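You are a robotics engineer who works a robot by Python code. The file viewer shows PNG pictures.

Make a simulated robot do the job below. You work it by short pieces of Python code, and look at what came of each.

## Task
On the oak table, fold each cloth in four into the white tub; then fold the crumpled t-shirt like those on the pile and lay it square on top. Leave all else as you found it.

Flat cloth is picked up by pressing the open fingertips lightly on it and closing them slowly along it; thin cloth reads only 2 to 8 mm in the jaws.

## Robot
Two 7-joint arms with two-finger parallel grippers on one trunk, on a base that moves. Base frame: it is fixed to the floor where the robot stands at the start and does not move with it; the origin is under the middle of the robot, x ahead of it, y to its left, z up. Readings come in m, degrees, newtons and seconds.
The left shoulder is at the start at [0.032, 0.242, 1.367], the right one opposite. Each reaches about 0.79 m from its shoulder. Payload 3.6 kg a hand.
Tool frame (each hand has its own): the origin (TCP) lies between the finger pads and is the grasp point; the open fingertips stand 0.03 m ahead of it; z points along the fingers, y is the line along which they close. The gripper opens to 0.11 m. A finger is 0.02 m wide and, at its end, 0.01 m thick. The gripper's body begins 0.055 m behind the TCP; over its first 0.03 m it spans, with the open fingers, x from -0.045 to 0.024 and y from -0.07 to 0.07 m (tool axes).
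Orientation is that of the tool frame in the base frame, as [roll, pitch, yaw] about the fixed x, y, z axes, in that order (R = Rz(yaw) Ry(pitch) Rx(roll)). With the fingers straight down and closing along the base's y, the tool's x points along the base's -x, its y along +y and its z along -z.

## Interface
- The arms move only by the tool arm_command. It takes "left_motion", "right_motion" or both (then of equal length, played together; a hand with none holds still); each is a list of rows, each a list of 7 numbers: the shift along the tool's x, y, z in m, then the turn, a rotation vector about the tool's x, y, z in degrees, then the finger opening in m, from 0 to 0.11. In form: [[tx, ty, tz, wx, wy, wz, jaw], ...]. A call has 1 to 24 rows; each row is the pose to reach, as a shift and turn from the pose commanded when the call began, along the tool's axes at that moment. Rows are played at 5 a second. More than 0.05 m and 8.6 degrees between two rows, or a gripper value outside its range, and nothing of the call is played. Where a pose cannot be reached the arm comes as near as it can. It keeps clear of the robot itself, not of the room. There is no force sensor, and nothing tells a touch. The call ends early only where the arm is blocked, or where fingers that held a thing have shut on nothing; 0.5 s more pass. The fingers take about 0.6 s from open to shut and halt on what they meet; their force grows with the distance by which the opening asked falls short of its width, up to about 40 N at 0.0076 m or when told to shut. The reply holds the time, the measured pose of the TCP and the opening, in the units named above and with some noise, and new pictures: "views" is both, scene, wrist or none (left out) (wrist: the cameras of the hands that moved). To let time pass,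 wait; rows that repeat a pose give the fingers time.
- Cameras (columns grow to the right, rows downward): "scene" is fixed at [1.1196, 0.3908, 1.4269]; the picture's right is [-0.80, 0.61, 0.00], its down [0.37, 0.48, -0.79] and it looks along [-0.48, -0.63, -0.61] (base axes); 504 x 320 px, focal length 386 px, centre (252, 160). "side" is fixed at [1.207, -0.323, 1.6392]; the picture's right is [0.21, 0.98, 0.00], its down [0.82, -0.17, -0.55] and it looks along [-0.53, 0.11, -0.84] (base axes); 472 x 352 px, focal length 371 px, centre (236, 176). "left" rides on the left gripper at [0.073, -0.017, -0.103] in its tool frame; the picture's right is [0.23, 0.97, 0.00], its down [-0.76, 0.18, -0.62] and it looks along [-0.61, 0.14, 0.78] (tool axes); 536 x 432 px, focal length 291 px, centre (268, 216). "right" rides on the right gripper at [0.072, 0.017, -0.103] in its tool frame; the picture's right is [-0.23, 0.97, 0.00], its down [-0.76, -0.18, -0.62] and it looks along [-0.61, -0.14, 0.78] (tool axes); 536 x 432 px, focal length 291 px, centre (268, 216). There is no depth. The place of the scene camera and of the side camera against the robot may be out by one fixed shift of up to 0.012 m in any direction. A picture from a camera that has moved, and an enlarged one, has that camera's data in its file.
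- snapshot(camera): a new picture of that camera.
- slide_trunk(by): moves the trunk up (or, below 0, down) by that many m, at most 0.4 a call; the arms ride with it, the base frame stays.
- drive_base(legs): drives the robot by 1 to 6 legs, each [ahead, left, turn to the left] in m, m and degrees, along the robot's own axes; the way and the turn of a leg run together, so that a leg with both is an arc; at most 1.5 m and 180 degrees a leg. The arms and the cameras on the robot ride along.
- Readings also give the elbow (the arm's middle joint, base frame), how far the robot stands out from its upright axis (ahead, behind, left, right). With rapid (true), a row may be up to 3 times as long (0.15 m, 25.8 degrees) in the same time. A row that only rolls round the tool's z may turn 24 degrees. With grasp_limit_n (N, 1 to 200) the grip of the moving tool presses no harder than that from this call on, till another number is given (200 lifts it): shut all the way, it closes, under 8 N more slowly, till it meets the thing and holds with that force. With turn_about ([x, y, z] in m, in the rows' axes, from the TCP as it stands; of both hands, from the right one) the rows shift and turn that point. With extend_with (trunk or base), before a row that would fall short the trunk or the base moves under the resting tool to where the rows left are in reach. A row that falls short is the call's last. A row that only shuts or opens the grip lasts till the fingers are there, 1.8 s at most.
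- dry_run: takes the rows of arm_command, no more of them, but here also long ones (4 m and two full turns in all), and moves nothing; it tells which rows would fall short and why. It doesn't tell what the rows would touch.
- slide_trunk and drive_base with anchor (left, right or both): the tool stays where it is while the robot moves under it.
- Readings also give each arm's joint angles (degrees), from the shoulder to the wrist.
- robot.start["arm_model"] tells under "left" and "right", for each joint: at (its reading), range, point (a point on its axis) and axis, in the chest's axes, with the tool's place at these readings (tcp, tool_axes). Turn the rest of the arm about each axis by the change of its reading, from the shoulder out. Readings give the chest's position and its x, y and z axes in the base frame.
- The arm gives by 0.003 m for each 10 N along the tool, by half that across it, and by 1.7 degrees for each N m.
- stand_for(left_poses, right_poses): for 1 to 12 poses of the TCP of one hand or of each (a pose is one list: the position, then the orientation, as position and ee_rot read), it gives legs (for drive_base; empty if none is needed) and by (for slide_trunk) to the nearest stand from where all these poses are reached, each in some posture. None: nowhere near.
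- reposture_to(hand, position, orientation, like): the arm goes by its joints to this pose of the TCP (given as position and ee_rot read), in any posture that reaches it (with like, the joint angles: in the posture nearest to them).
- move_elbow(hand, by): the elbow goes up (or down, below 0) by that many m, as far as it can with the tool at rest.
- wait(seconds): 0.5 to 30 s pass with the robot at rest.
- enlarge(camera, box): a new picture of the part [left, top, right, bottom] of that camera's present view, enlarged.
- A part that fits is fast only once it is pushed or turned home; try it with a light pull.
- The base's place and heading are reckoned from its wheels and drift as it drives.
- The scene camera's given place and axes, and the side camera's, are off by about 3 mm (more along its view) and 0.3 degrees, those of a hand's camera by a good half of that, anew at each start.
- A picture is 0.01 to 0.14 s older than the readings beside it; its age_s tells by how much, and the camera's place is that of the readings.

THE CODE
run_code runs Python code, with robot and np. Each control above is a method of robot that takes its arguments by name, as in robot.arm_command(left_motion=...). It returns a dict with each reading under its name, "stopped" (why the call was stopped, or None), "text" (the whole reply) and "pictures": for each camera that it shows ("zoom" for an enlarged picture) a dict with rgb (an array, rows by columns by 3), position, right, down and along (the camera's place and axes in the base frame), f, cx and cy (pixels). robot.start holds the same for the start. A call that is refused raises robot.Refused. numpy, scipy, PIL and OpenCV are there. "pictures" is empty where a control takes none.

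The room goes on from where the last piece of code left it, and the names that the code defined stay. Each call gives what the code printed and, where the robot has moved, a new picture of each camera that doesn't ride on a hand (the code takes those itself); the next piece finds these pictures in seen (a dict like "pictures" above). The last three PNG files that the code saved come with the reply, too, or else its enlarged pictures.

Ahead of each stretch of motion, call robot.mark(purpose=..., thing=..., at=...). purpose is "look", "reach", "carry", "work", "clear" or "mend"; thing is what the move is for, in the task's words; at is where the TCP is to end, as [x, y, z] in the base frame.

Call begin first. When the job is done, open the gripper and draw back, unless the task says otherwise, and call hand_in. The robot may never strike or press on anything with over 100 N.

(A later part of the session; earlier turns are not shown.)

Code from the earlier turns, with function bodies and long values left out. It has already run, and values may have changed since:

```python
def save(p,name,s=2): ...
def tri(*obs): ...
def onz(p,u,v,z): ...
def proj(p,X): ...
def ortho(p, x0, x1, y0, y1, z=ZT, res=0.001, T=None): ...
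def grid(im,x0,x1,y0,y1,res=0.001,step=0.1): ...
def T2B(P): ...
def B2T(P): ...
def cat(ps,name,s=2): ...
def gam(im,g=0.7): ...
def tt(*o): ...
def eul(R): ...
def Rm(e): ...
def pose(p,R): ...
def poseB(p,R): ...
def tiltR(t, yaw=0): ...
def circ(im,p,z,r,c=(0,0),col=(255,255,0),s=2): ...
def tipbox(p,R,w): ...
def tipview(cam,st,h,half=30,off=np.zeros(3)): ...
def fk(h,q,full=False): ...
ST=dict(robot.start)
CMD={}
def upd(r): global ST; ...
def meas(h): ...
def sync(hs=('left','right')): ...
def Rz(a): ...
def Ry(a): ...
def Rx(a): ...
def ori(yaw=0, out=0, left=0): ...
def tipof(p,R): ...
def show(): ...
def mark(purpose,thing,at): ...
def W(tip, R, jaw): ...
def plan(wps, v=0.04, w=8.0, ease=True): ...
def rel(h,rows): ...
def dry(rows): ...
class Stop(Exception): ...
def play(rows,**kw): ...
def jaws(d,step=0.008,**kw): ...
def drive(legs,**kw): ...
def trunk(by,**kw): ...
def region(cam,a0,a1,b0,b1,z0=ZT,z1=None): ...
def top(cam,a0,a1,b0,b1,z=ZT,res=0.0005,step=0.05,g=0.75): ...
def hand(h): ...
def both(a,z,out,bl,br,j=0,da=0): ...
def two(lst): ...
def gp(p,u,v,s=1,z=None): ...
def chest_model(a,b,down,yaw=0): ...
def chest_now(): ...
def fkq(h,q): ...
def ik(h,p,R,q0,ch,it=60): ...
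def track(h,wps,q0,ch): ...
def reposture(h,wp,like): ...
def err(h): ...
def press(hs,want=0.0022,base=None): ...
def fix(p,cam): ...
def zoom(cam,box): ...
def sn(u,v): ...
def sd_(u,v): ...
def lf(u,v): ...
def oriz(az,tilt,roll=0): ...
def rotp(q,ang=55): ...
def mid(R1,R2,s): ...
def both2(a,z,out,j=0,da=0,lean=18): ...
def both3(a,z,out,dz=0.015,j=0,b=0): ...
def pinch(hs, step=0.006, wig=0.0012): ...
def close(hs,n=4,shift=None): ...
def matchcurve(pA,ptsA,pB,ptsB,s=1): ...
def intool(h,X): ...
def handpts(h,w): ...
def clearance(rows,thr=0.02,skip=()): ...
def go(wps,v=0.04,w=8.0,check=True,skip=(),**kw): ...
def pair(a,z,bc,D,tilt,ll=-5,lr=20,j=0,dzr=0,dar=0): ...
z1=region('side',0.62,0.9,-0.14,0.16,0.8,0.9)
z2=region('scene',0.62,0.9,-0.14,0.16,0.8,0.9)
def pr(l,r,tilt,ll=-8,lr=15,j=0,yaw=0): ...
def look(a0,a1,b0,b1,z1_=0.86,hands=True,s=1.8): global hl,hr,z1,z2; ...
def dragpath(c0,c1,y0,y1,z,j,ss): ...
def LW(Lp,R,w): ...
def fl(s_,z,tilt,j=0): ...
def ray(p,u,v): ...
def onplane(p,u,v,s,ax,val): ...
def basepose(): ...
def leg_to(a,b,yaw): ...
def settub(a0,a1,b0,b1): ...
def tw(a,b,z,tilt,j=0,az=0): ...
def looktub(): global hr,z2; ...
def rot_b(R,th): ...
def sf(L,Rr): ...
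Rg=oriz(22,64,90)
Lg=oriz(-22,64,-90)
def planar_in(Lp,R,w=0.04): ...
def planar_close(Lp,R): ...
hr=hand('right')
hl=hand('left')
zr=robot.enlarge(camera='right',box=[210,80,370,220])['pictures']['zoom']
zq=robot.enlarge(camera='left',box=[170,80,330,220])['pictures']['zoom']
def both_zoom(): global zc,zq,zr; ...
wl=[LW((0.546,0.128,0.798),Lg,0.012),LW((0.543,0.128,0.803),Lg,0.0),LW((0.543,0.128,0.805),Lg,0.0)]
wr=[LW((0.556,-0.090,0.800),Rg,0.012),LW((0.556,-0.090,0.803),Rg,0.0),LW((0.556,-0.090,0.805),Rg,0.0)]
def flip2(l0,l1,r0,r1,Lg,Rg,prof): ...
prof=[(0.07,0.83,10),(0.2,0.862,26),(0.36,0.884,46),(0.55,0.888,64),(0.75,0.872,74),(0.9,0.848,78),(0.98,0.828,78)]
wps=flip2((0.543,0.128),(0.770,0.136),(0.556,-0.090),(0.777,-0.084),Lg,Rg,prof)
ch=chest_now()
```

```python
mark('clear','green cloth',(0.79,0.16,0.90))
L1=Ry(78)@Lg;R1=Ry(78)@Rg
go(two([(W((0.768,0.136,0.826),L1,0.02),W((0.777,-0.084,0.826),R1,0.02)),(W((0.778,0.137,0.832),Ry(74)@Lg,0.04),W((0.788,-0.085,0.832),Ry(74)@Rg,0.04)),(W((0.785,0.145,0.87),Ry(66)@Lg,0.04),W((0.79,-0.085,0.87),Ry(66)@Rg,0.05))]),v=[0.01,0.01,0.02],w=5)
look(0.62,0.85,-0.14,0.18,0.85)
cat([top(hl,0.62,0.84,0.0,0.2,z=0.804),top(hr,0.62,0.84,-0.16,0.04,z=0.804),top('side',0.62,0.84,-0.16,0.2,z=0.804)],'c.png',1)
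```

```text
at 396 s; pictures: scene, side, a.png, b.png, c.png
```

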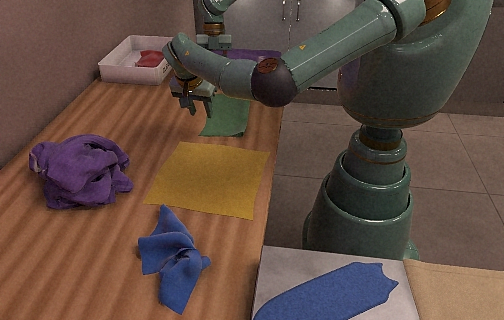

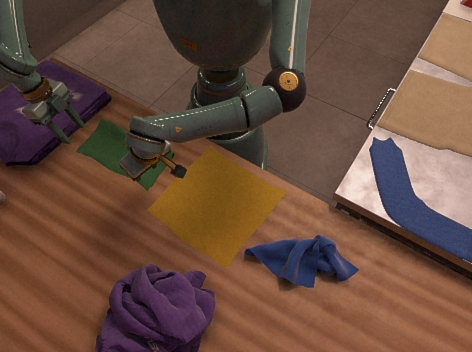

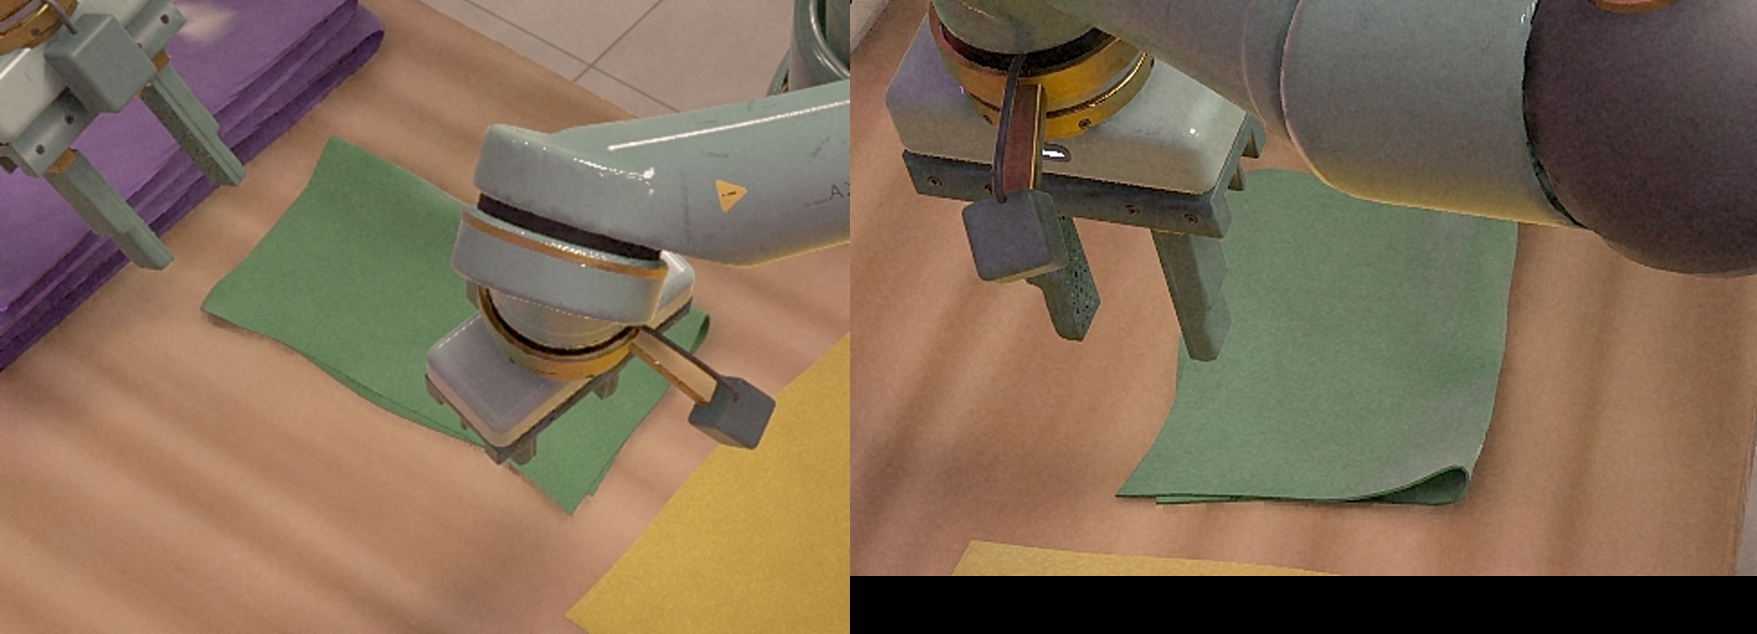

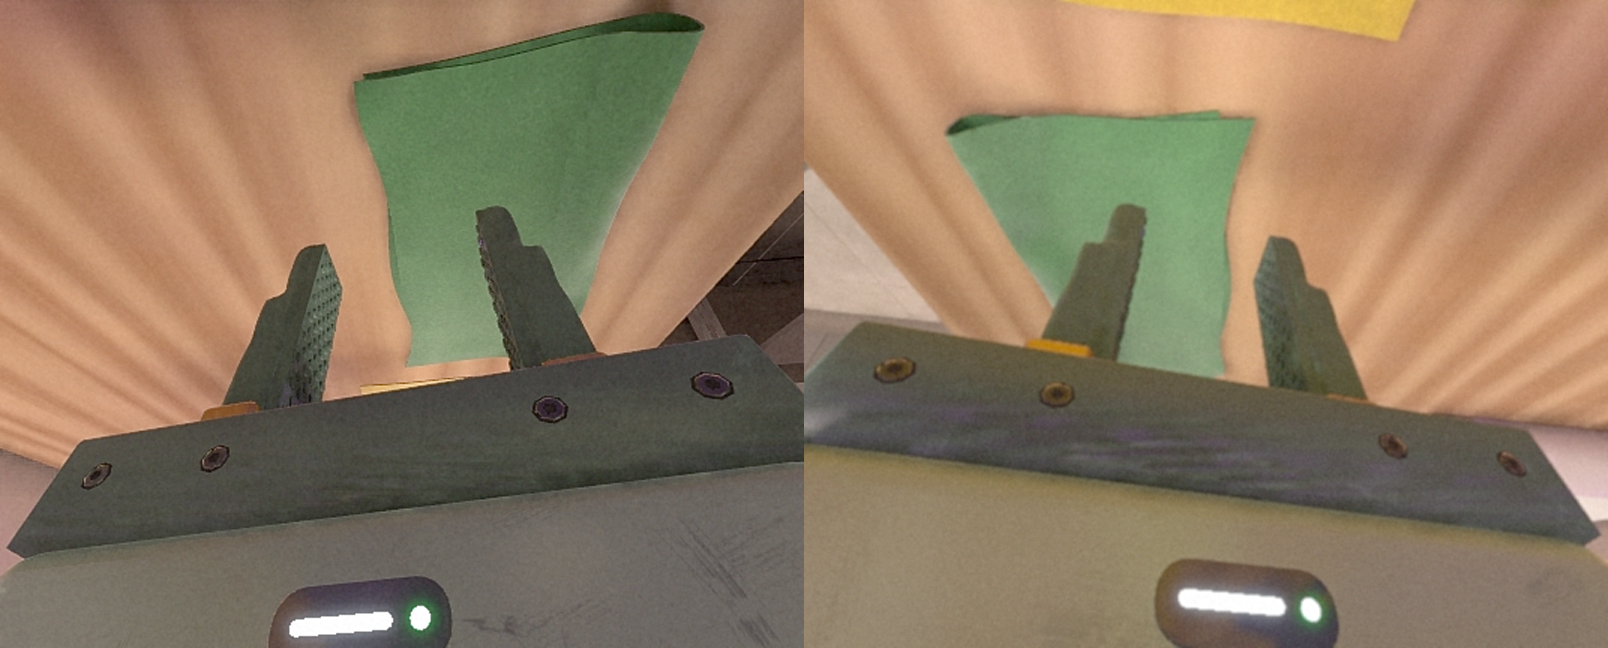

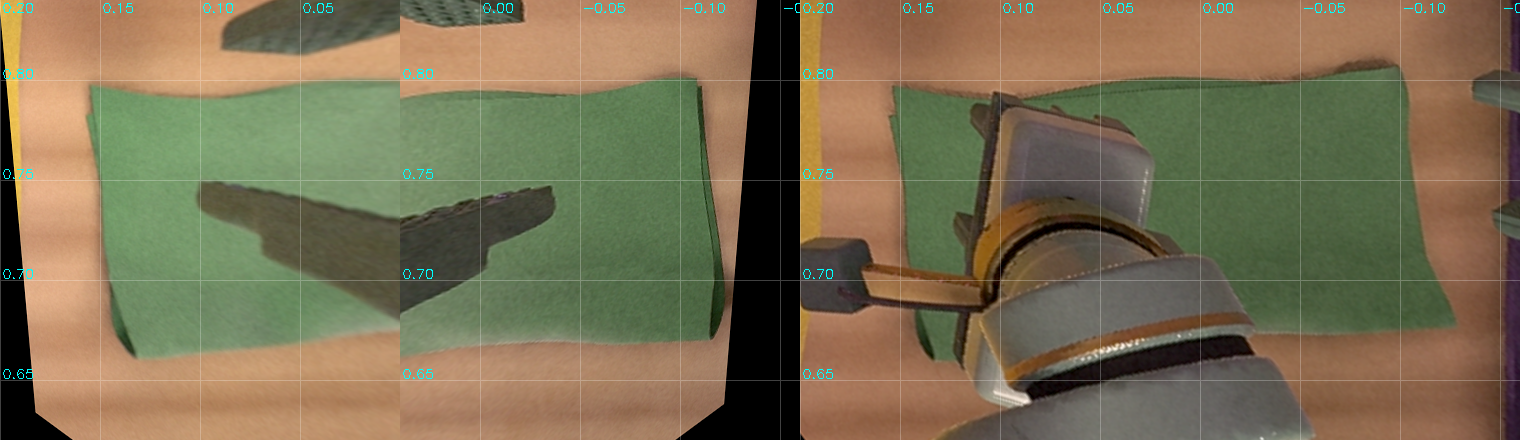

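```python
def orid(yaw,d=-0.5): return Rz(yaw-90)@ori(90,d)
def twist(c0,c1,y0,y1,z,j,ss,pb=1): return [W((c0[0]+(c1[0]-c0[0])*s_,c0[1]+(c1[1]-c0[1])*s_**pb,z),orid(y0+(y1-y0)*s_),j) for s_ in ss]
c0=np.array([0.733,0.018]);c1=np.array([0.664,-0.017])
LI=W((0.70,0.29,0.93),ori(-90,15,-30),0.04)
wl=[W((0.75,0.24,0.92),ori(-90,8,-26),0.04),LI,LI]
wr=[W((0.765,-0.05,0.875),ori(125,0,10),0.08),W((*c0,0.835),orid(181),0.108),W((*c0,0.7985),orid(181),0.108)]
mark('reach','green cloth: turn the strip',(*c0,0.83))
go({'left':wl,'right':wr},v=[0.035,0.03,0.012]);print(err('right'))
press(['right'],0.002)
zc=tipof(*CMD['right'])[2]
mark('work','green cloth: turn the strip and slide its end over the edge',(*c1,0.83))
go({'right':twist(c0,c1,181,109,zc,0.108,(0.25,0.5,0.75,1),2)},v=0.015,w=6);show()
look(0.5,0.82,-0.15,0.1,0.84)
cat([top(hr,0.5,0.8,-0.16,0.06,z=0.804),top('side',0.5,0.84,-0.18,0.12,z=0.804)],'c.png',1)
```

```text
[-0.0002  0.001   0.0003]
press {'right': (np.float64(0.7968), np.float64(1.5))}
left tip [0.6985 0.2903 0.93  ] err mm [-1.6  0.3  0. ] z [ 0.26 -0.48 -0.84] w 0.0399 q [ 46.  75. -56. 115. 105. -60. -38.] elb [0.4  0.55 1.17]
right tip [ 0.6635 -0.0158  0.7986] err mm [-0.4  1.4  1.8] z [-0.01 -0.01 -1.  ] w 0.1076 q [  86.   10. -120.   91.   99.  -70.   -4.] elb [ 0.62 -0.26  1.17]
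base [0.2605 0.0164] -0.5 chest [0.2984 0.0157 1.2381] pitch 6.1 trunk [-0.352, 0.411] t 403.0
at 403 s; pictures: scene, side, a.png, b.png, c.png
```

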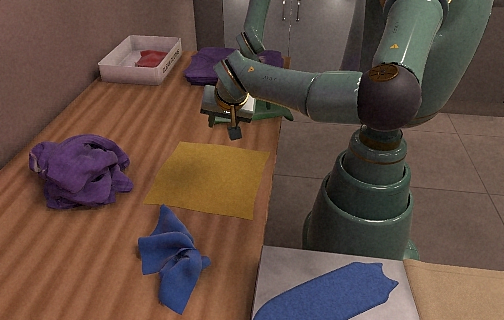

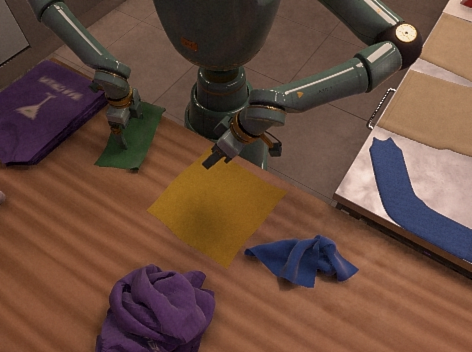

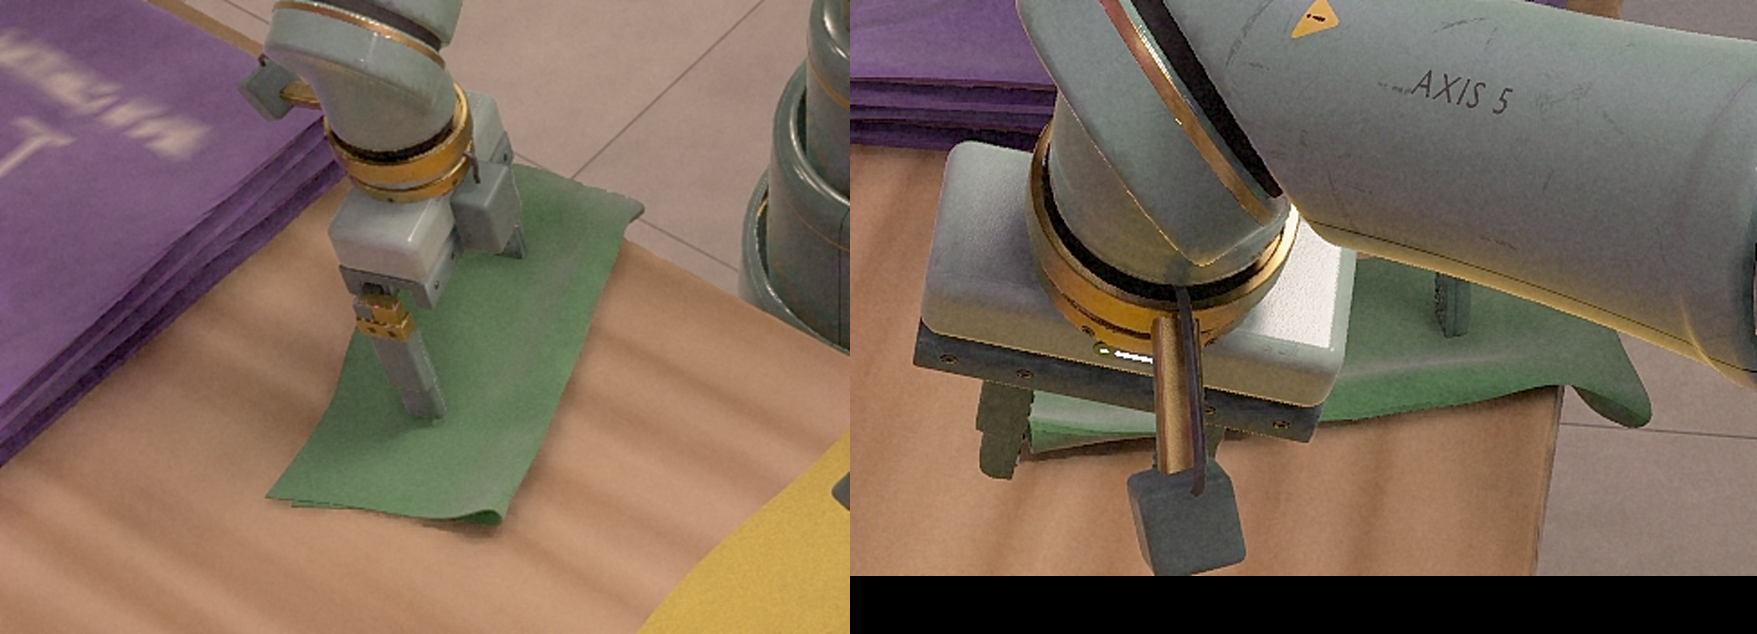

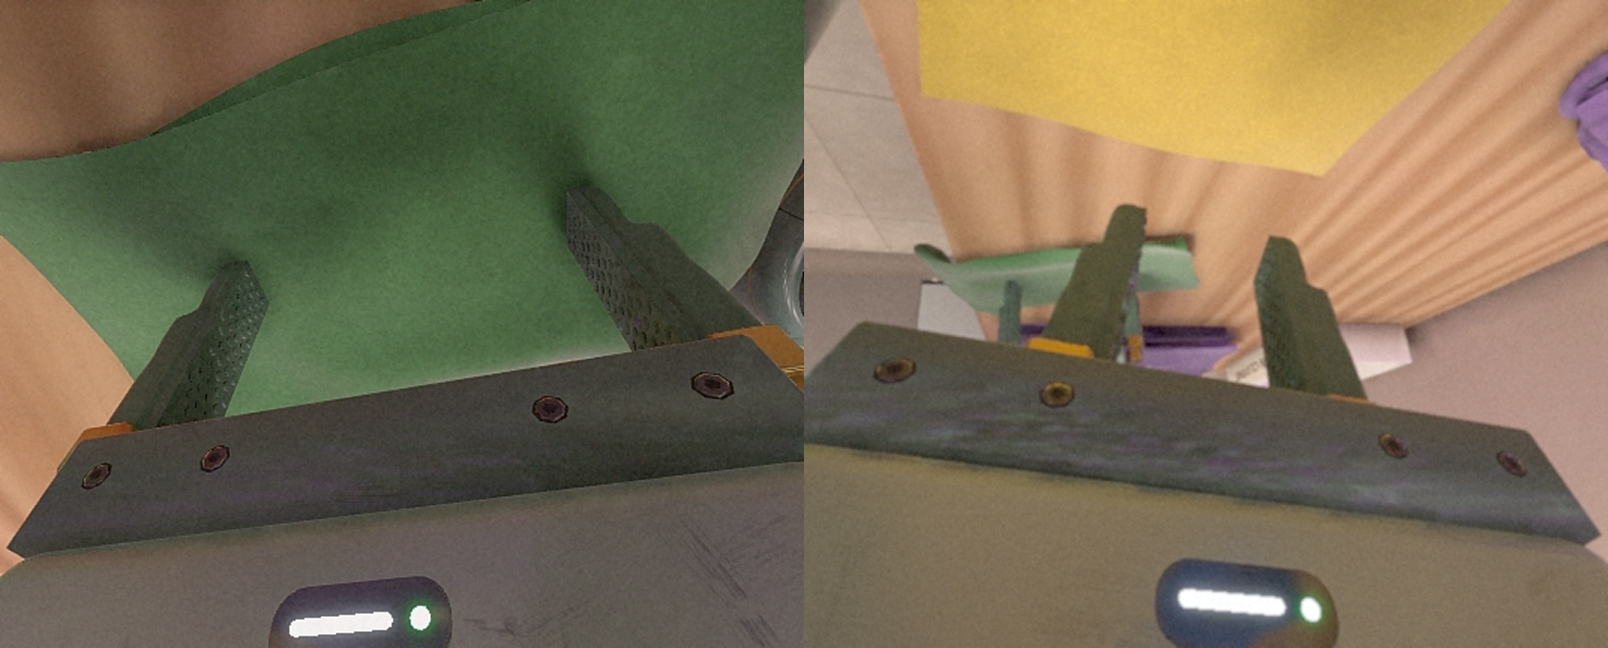

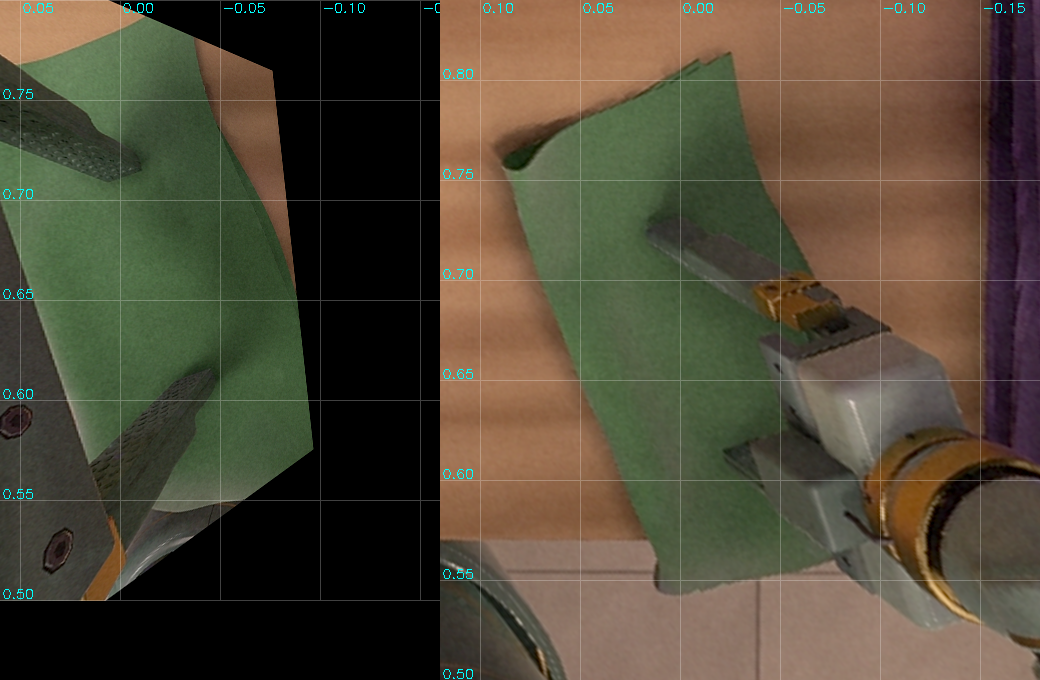

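```python
Rg=oriz(19,65,90)
wr=[W((0.662,-0.018,0.832),ori(109,3),0.10),W((0.59,-0.05,0.86),oriz(20,38,90),0.065),W((0.515,-0.075,0.842),oriz(19,60,90),0.056),LW((0.505,-0.078,0.768),Rg,0.056)]
mark('reach','green cloth: end of the strip',(0.53,-0.07,0.81))
go({'right':wr},v=0.03,skip=('table',));show()
def edgeview():
    global zr,zc,zq,hr,z1
    hr=hand('right');zq=robot.enlarge(camera='left',box=[40,120,180,240])['pictures']['zoom']
    cat([gam(hr['rgb'],0.6),gam(zq['rgb'],0.7)],'a.png',1.6)
    zc=region('scene',0.5,0.62,-0.15,0.03,0.76,0.83);z1=region('side',0.5,0.62,-0.15,0.03,0.76,0.83);cat([gam(zc['rgb'],0.6),gam(z1['rgb'],0.6)],'b.png',1.6)
edgeview()
```

```text
right hand would fall short: row 8, 9, 10, 11, 12, 13 (row 8: the arm would meet the robot's body; short by 0.007 m and 2.0 degrees; another posture of the arm reaches the last pose; with extend_with the robot looks for a place from which the rows are in reach)
Traceback (most recent call last):
  File "code133", line 4, in <module>
    go({'right':wr},v=0.03,skip=('table',));show()
    ~~^^^^^^^^^^^^^^^^^^^^^^^^^^^^^^^^^^^^^
  File "code89", line 38, in go
    if 'every row is in reach' not in t: print(t);raise Stop('dry run')
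                                                  ^^^^^^^^^^^^^^^^^^^^^
Stop: dry run
at 403 s; pictures: scene, side
```

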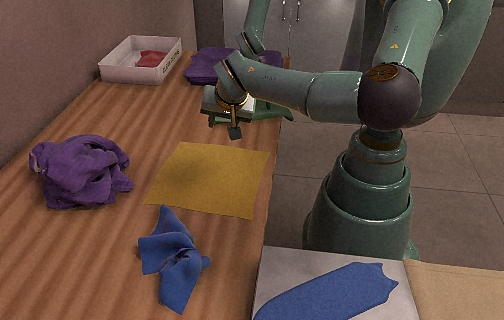

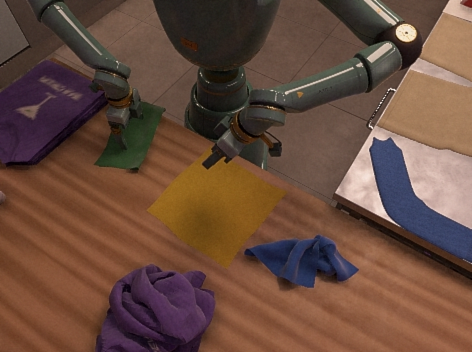

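```python
for azg in (28,32,36):
    Rg=oriz(azg,65,90)
    wr=[W((0.662,-0.018,0.832),ori(109,3),0.10),W((0.595,-0.058,0.86),oriz(azg,38,88),0.065),W((0.52,-0.084,0.842),oriz(azg,60,90),0.056),LW((0.510,-0.086,0.768),Rg,0.056)]
    t=dry(plan({'right':wr+[LW((0.554,-0.06,0.768),Rg,0.056),LW((0.55,-0.06,0.80),Rg,0.0)]},0.03));print(azg,t[:150])
    if 'every row' in t: break
go({'right':wr},v=0.03,skip=('table',));show()
def edgeview():
    global zr,zc,zq,hr,z1
    hr=hand('right');zq=robot.enlarge(camera='left',box=[40,120,180,240])['pictures']['zoom']
    cat([gam(hr['rgb'],0.6),gam(zq['rgb'],0.7)],'a.png',1.6)
    zc=region('scene',0.5,0.62,-0.15,0.03,0.76,0.83);z1=region('side',0.5,0.62,-0.15,0.03,0.76,0.83);cat([gam(zc['rgb'],0.6),gam(z1['rgb'],0.6)],'b.png',1.6)
edgeview()
```

```text
28 every row is in reach
left tip [0.6985 0.2902 0.93  ] err mm [-1.5  0.1  0. ] z [ 0.26 -0.48 -0.84] w 0.0399 q [ 46.  75. -56. 115. 105. -60. -38.] elb [0.4  0.55 1.17]
right tip [ 0.5198 -0.08    0.7932] err mm [-0.6  0.4 -0.2] z [ 0.8   0.43 -0.42] w 0.0561 q [  40.   40. -126.  119.  -32.  -92.   45.] elb [ 0.44 -0.41  1.02]
base [0.2605 0.0164] -0.5 chest [0.2983 0.0156 1.2386] pitch 6.0 trunk [-0.352, 0.411] t 406.3
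at 406 s; pictures: scene, side, a.png, b.png
```

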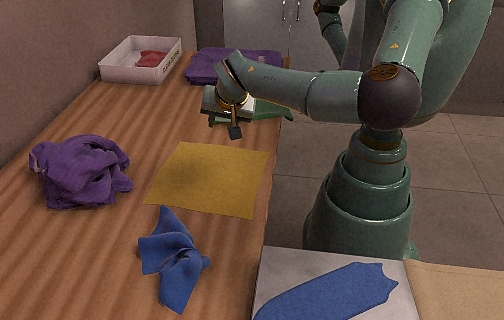

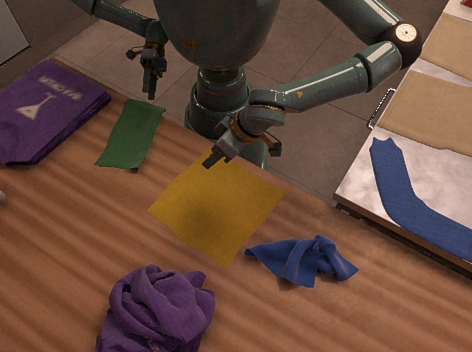

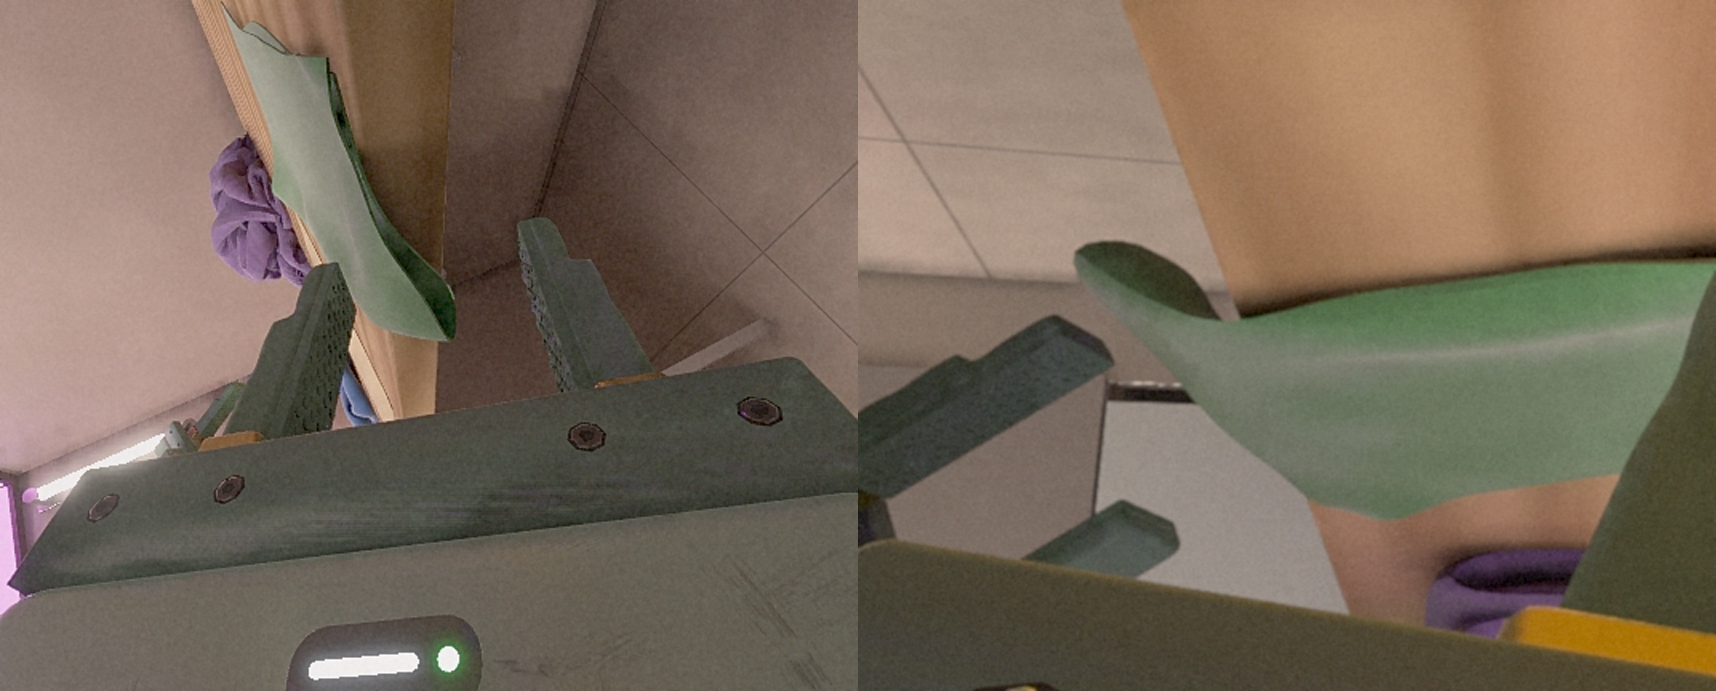

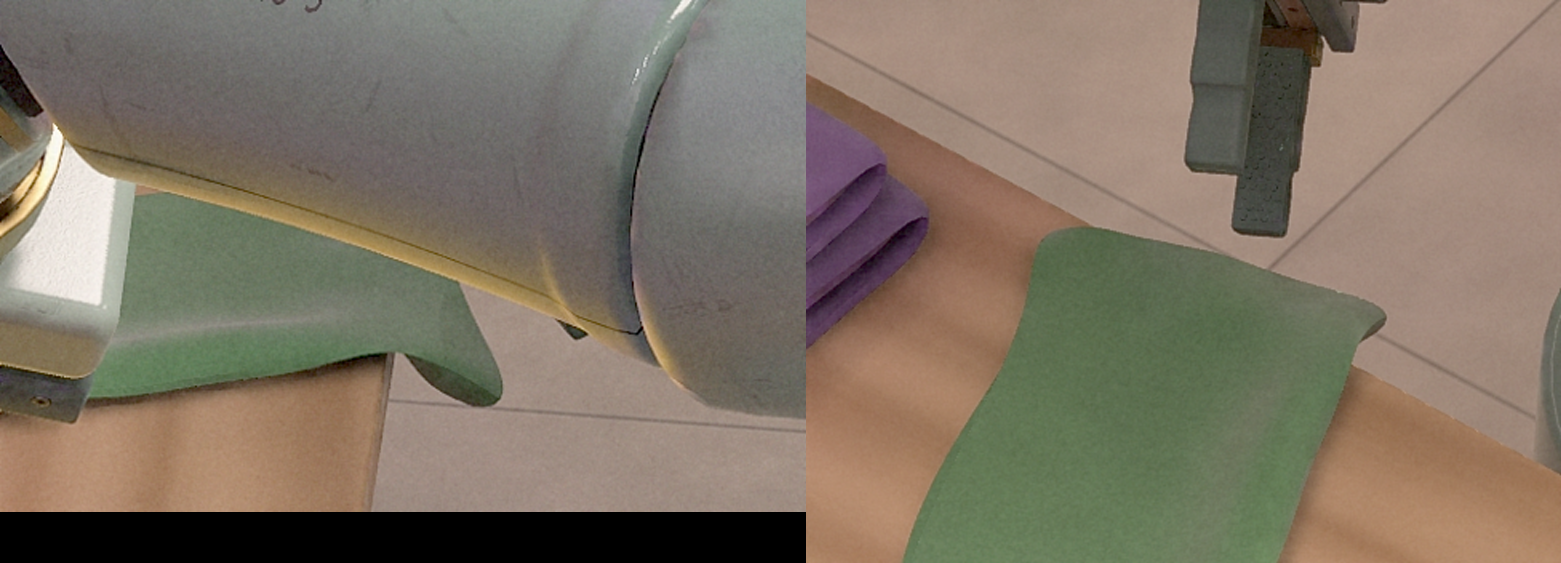

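```python
matchcurve(z1,[(u-806,v) for u,v in [(1088,227),(1140,237),(1220,253),(1280,272),(1350,297),(1386,315)]],hr,[(328,58),(330,100),(345,160),(370,220),(400,265),(430,310),(447,340)],1.6)
print(gp(z1,900-806,125,1.6),gp(z1,1500-806,445,1.6))
cat([top('side',0.5,0.84,-0.18,0.12,z=0.804)],'c.png',1.3)
```

```text
(282, 227) [330. 100.] (array([ 0.5688, -0.1113,  0.801 ]), array([0., 0.]))
(334, 237) [348. 166.] (array([ 0.5625, -0.0913,  0.8015]), array([0.0001, 0.0001]))
(414, 253) [383. 239.] (array([ 0.5498, -0.0647,  0.7973]), array([0., 0.]))
(474, 272) [409. 279.] (array([ 0.5413, -0.0447,  0.7912]), array([0.0001, 0.0001]))
(544, 297) [435. 319.] (array([ 0.5319, -0.0202,  0.784 ]), array([0.0001, 0.0001]))
(580, 315) [444. 335.] (array([ 0.5293, -0.0058,  0.7804]), array([0.0002, 0.0002]))
[ 0.5671 -0.2084  0.8   ] [0.5686 0.0813 0.8   ]
at 406 s; pictures: c.png
```

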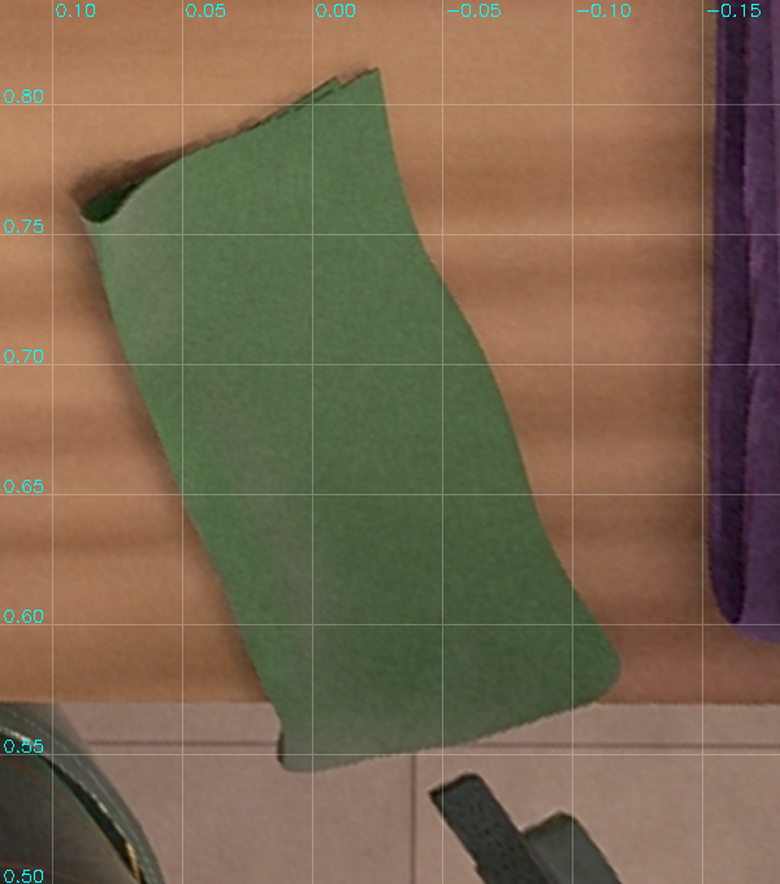

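```python
go({'right':[LW((0.555,-0.050,0.770),Rg,0.052),LW((0.555,-0.050,0.786),Rg,0.036),LW((0.553,-0.051,0.795),Rg,0.02),LW((0.554,-0.051,0.802),Rg,0.0),LW((0.554,-0.051,0.805),Rg,0.0)]},v=[0.018,0.01,0.01,0.005,0.005],skip=('table',));print(ST['right_width'])
edgeview()
cat([top('side',0.5,0.84,-0.18,0.12,z=0.804)],'c.png',1.3)
```

```text
0.0026
at 408 s; pictures: scene, side, a.png, b.png, c.png
```

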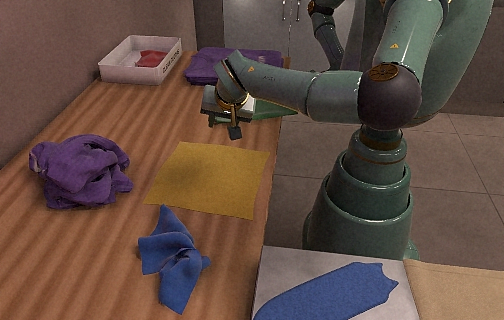

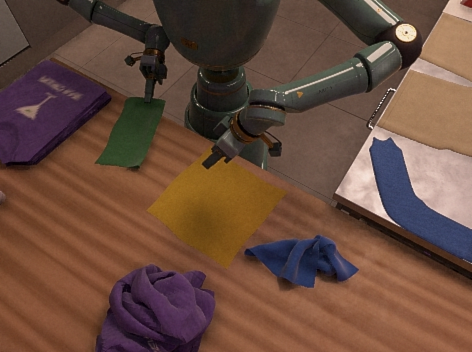

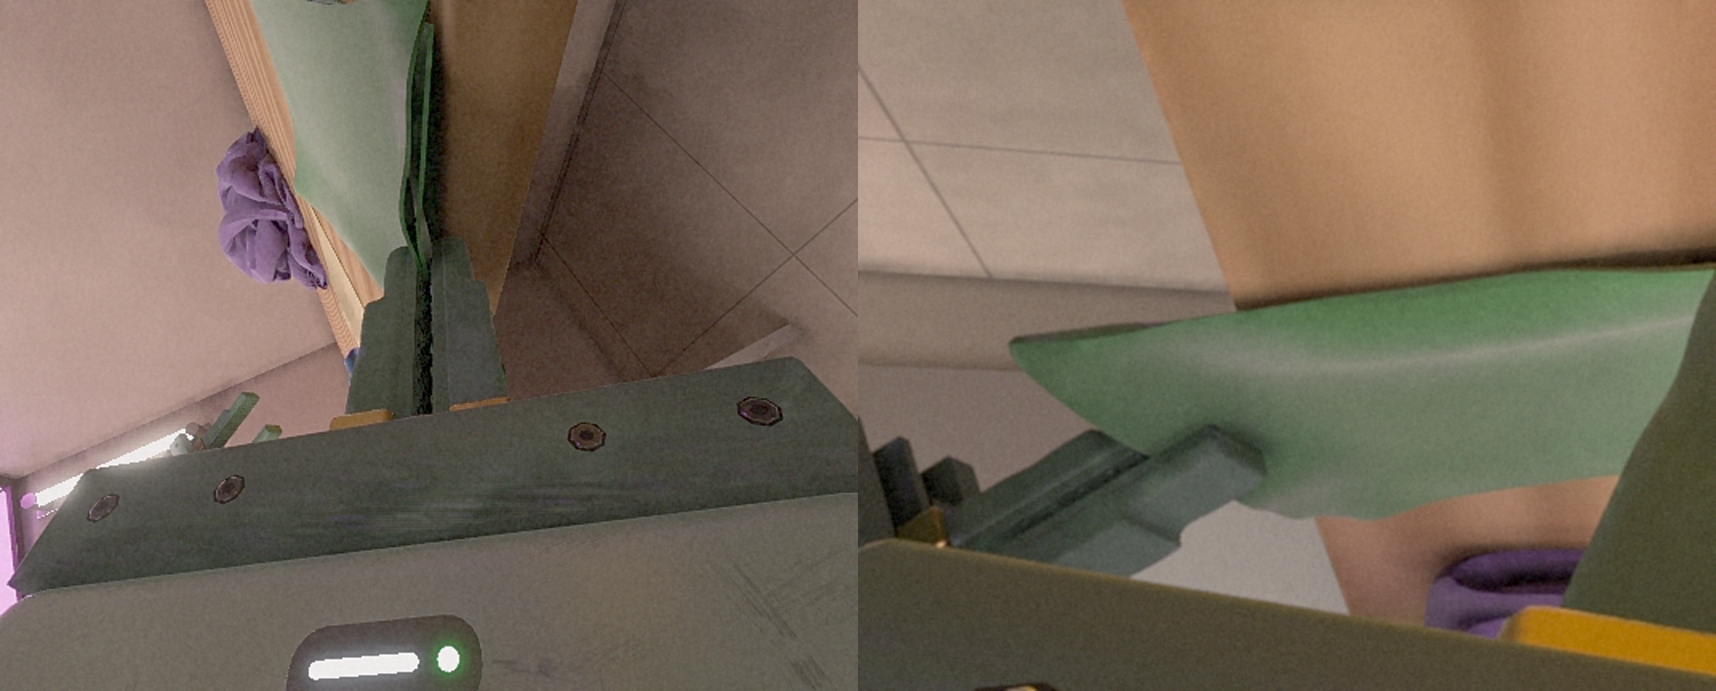

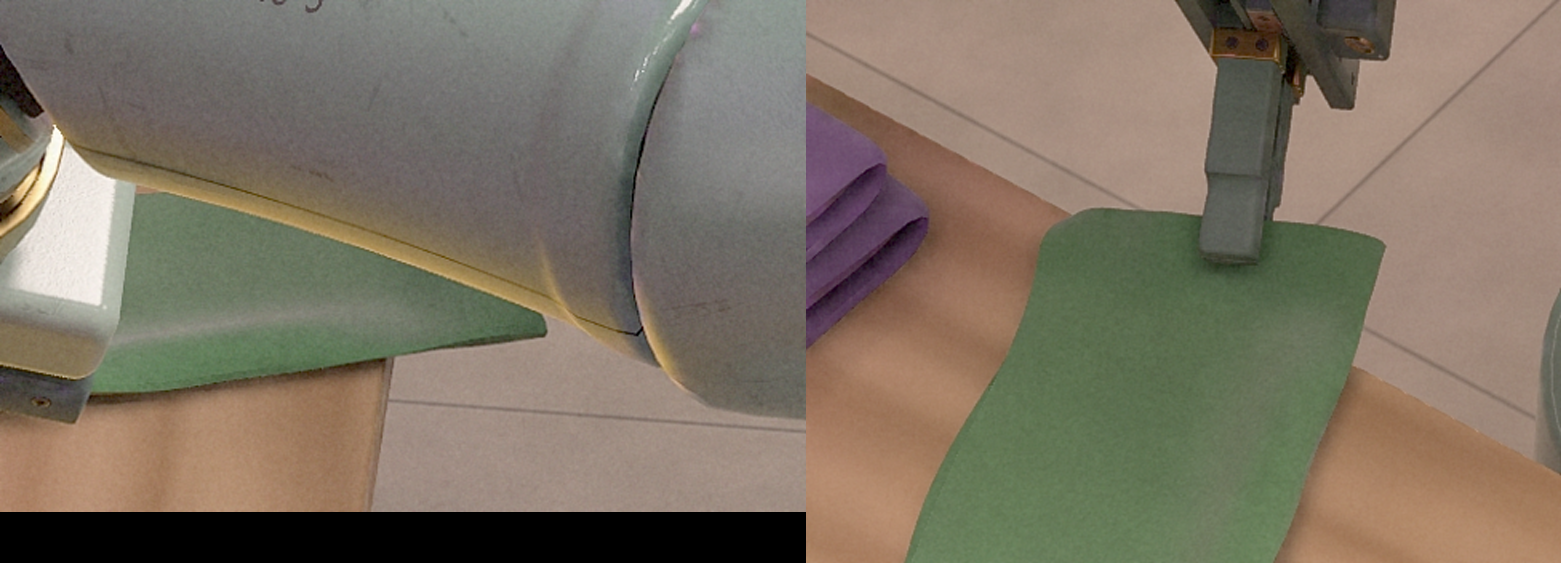

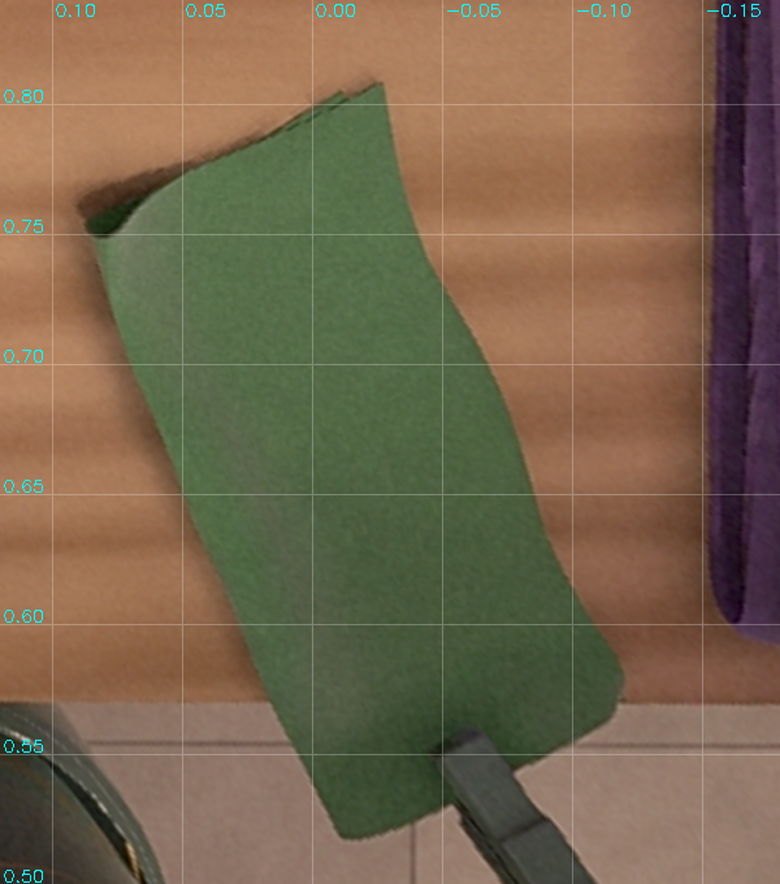

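```python
def flip1(g0,g1,az,Rg,prof,dy=0,j=0):
    g0,g1=np.array(g0),np.array(g1)
    return [W((*(g0+(g1-g0)*s_),z),Rz(az+dy*s_)@Ry(th)@Rz(-az)@Rg,j) for s_,z,th in prof]
prof1=[(0.07,0.83,12),(0.2,0.862,30),(0.36,0.884,50),(0.55,0.89,70),(0.75,0.878,82),(0.9,0.856,88),(1.0,0.834,89)]
wr=flip1((0.554,-0.051),(0.750,0.033),23,Rg,prof1,4)
track('right',wr,np.array(ST['right_joint angles']),chest_now())
mark('work','green cloth: second fold',(0.762,0.038,0.86))
go({'right':wr},v=0.018,w=7,skip=('table',));show()
look(0.6,0.85,-0.10,0.12,0.87)
```

```text
[ 0.568 -0.045  0.83 ] [  50.   38. -117.  130.   -3.  -89.   29.] err 0.000 elb [ 0.49 -0.4   1.04]
   [ 0.593 -0.034  0.862] [  62.   35. -105.  134.   39.  -93.   19.] err 0.000 elb [ 0.53 -0.38  1.08]
   [ 0.625 -0.021  0.884] [ 75.  28. -98. 122.  79. -92.   8.] err 0.000 elb [ 0.58 -0.35  1.13]
   [ 0.662 -0.005  0.89 ] [ 82.  16. -97.  95. 112. -96.  -8.] err 0.000 elb [ 0.61 -0.29  1.16]
   [0.701 0.012 0.878] [  82.    3.  -97.   65.  128. -107.  -21.] err 0.000 elb [ 0.62 -0.21  1.16]
   [0.73  0.025 0.856] [  78.  -15.  -97.   27.  133. -116.  -37.] err 0.000 elb [ 0.59 -0.12  1.14]
   [0.75  0.033 0.834] [  68.  -16.  -58.   27.   95. -127.  -34.] err 0.033 elb [ 0.58 -0.08  1.14]
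right hand would fall short: row 18, 19 (row 18: joint 2 at its end (1 is at the shoulder); short by 0.009 m and 0.0 degrees; the last pose is in reach with the trunk moved by -0.15 m; with extend_with the robot looks for a place from which the rows are in reach)
Traceback (most recent call last):
  File "code137", line 8, in <module>
    go({'right':wr},v=0.018,w=7,skip=('table',));show()
    ~~^^^^^^^^^^^^^^^^^^^^^^^^^^^^^^^^^^^^^^^^^^
  File "code89", line 38, in go
    if 'every row is in reach' not in t: print(t);raise Stop('dry run')
                                                  ^^^^^^^^^^^^^^^^^^^^^
Stop: dry run
at 408 s; pictures: scene, side
```

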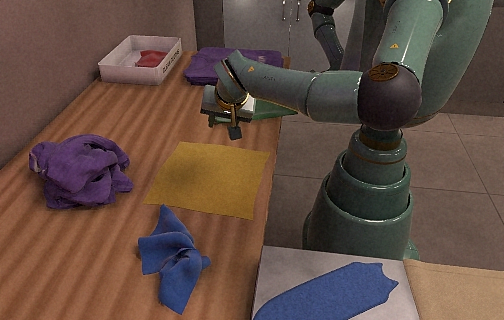

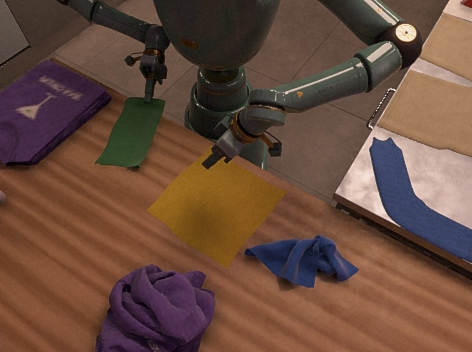

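```python
prof1=[(0.07,0.83,12),(0.2,0.862,30),(0.36,0.884,50),(0.55,0.89,68),(0.75,0.878,77),(0.9,0.856,78),(1.0,0.834,76)]
wr=flip1((0.554,-0.051),(0.750,0.033),23,Rg,prof1,4)
go({'right':wr},v=0.018,w=7,skip=('table',));show()
look(0.6,0.85,-0.10,0.12,0.87)
```

```text
left tip [0.6986 0.2902 0.93  ] err mm [-1.5  0.2  0. ] z [ 0.26 -0.48 -0.84] w 0.0399 q [ 46.  75. -56. 115. 105. -60. -38.] elb [0.4  0.55 1.17]
right tip [0.7497 0.0342 0.8343] err mm [-0.4  1.2  0.4] z [-0.21 -0.02 -0.98] w 0.0026 q [  76.   -6.  -92.   44.  116. -101.  -37.] elb [ 0.6  -0.16  1.13]
base [0.2605 0.0164] -0.5 chest [0.2985 0.0156 1.2382] pitch 6.1 trunk [-0.352, 0.411] t 412.6
at 413 s; pictures: scene, side, a.png, b.png
```

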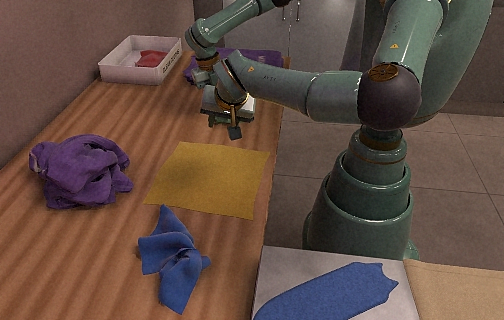

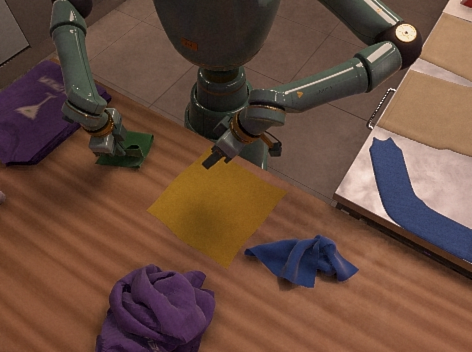

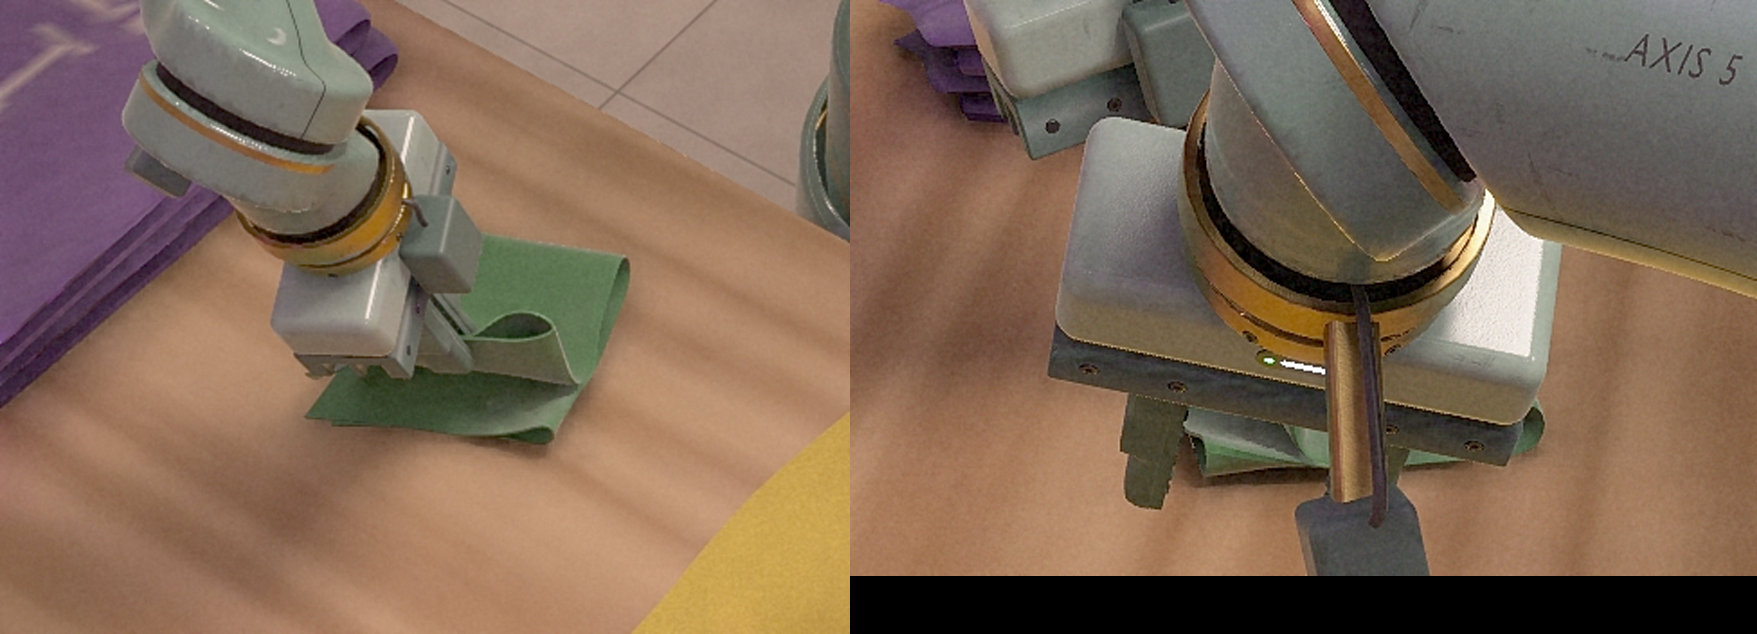

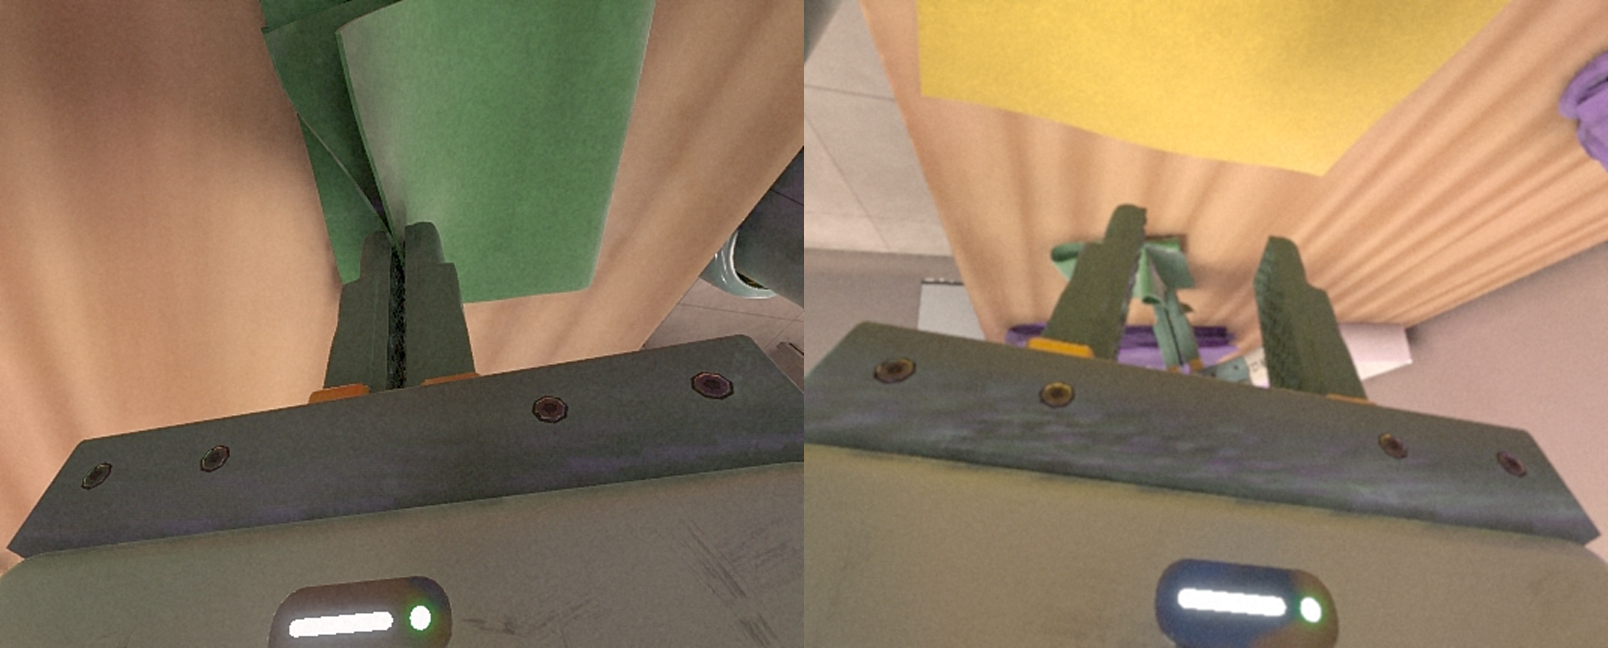

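```python
A=gp(z1,548,443,1.8,0.805);B=gp(z1,305,418,1.8,0.803);C_=gp(z1,628,257,1.8,0.812);D=gp(z1,485,235,1.8,0.812)
print('far fold corner',A,'far open',B,'fold line',C_,D,gp(hr,590,288,1.5,0.81),gp(hr,655,0,1.5,0.81))
ax=np.array([np.cos(np.radians(23)),np.sin(np.radians(23)),0]);print((A-C_)@ax,(B-D)@ax)
print('kink',gp(z1,578,384,1.8,0.812))
cat([top('side',0.6,0.84,-0.12,0.12,z=0.808),top(hr,0.6,0.84,-0.12,0.12,z=0.808)],'c.png',1.3)
```

```text
far fold corner [0.755  0.0872 0.805 ] far open [ 0.8091 -0.0256  0.803 ] fold line [0.6461 0.0484 0.812 ] [ 0.6757 -0.0241  0.812 ] [0.64   0.0519 0.81  ] [ 0.6837 -0.0548  0.81  ]
0.11544092221774084 0.12219997527052333
kink [0.7226 0.0804 0.812 ]
at 413 s; pictures: c.png
```

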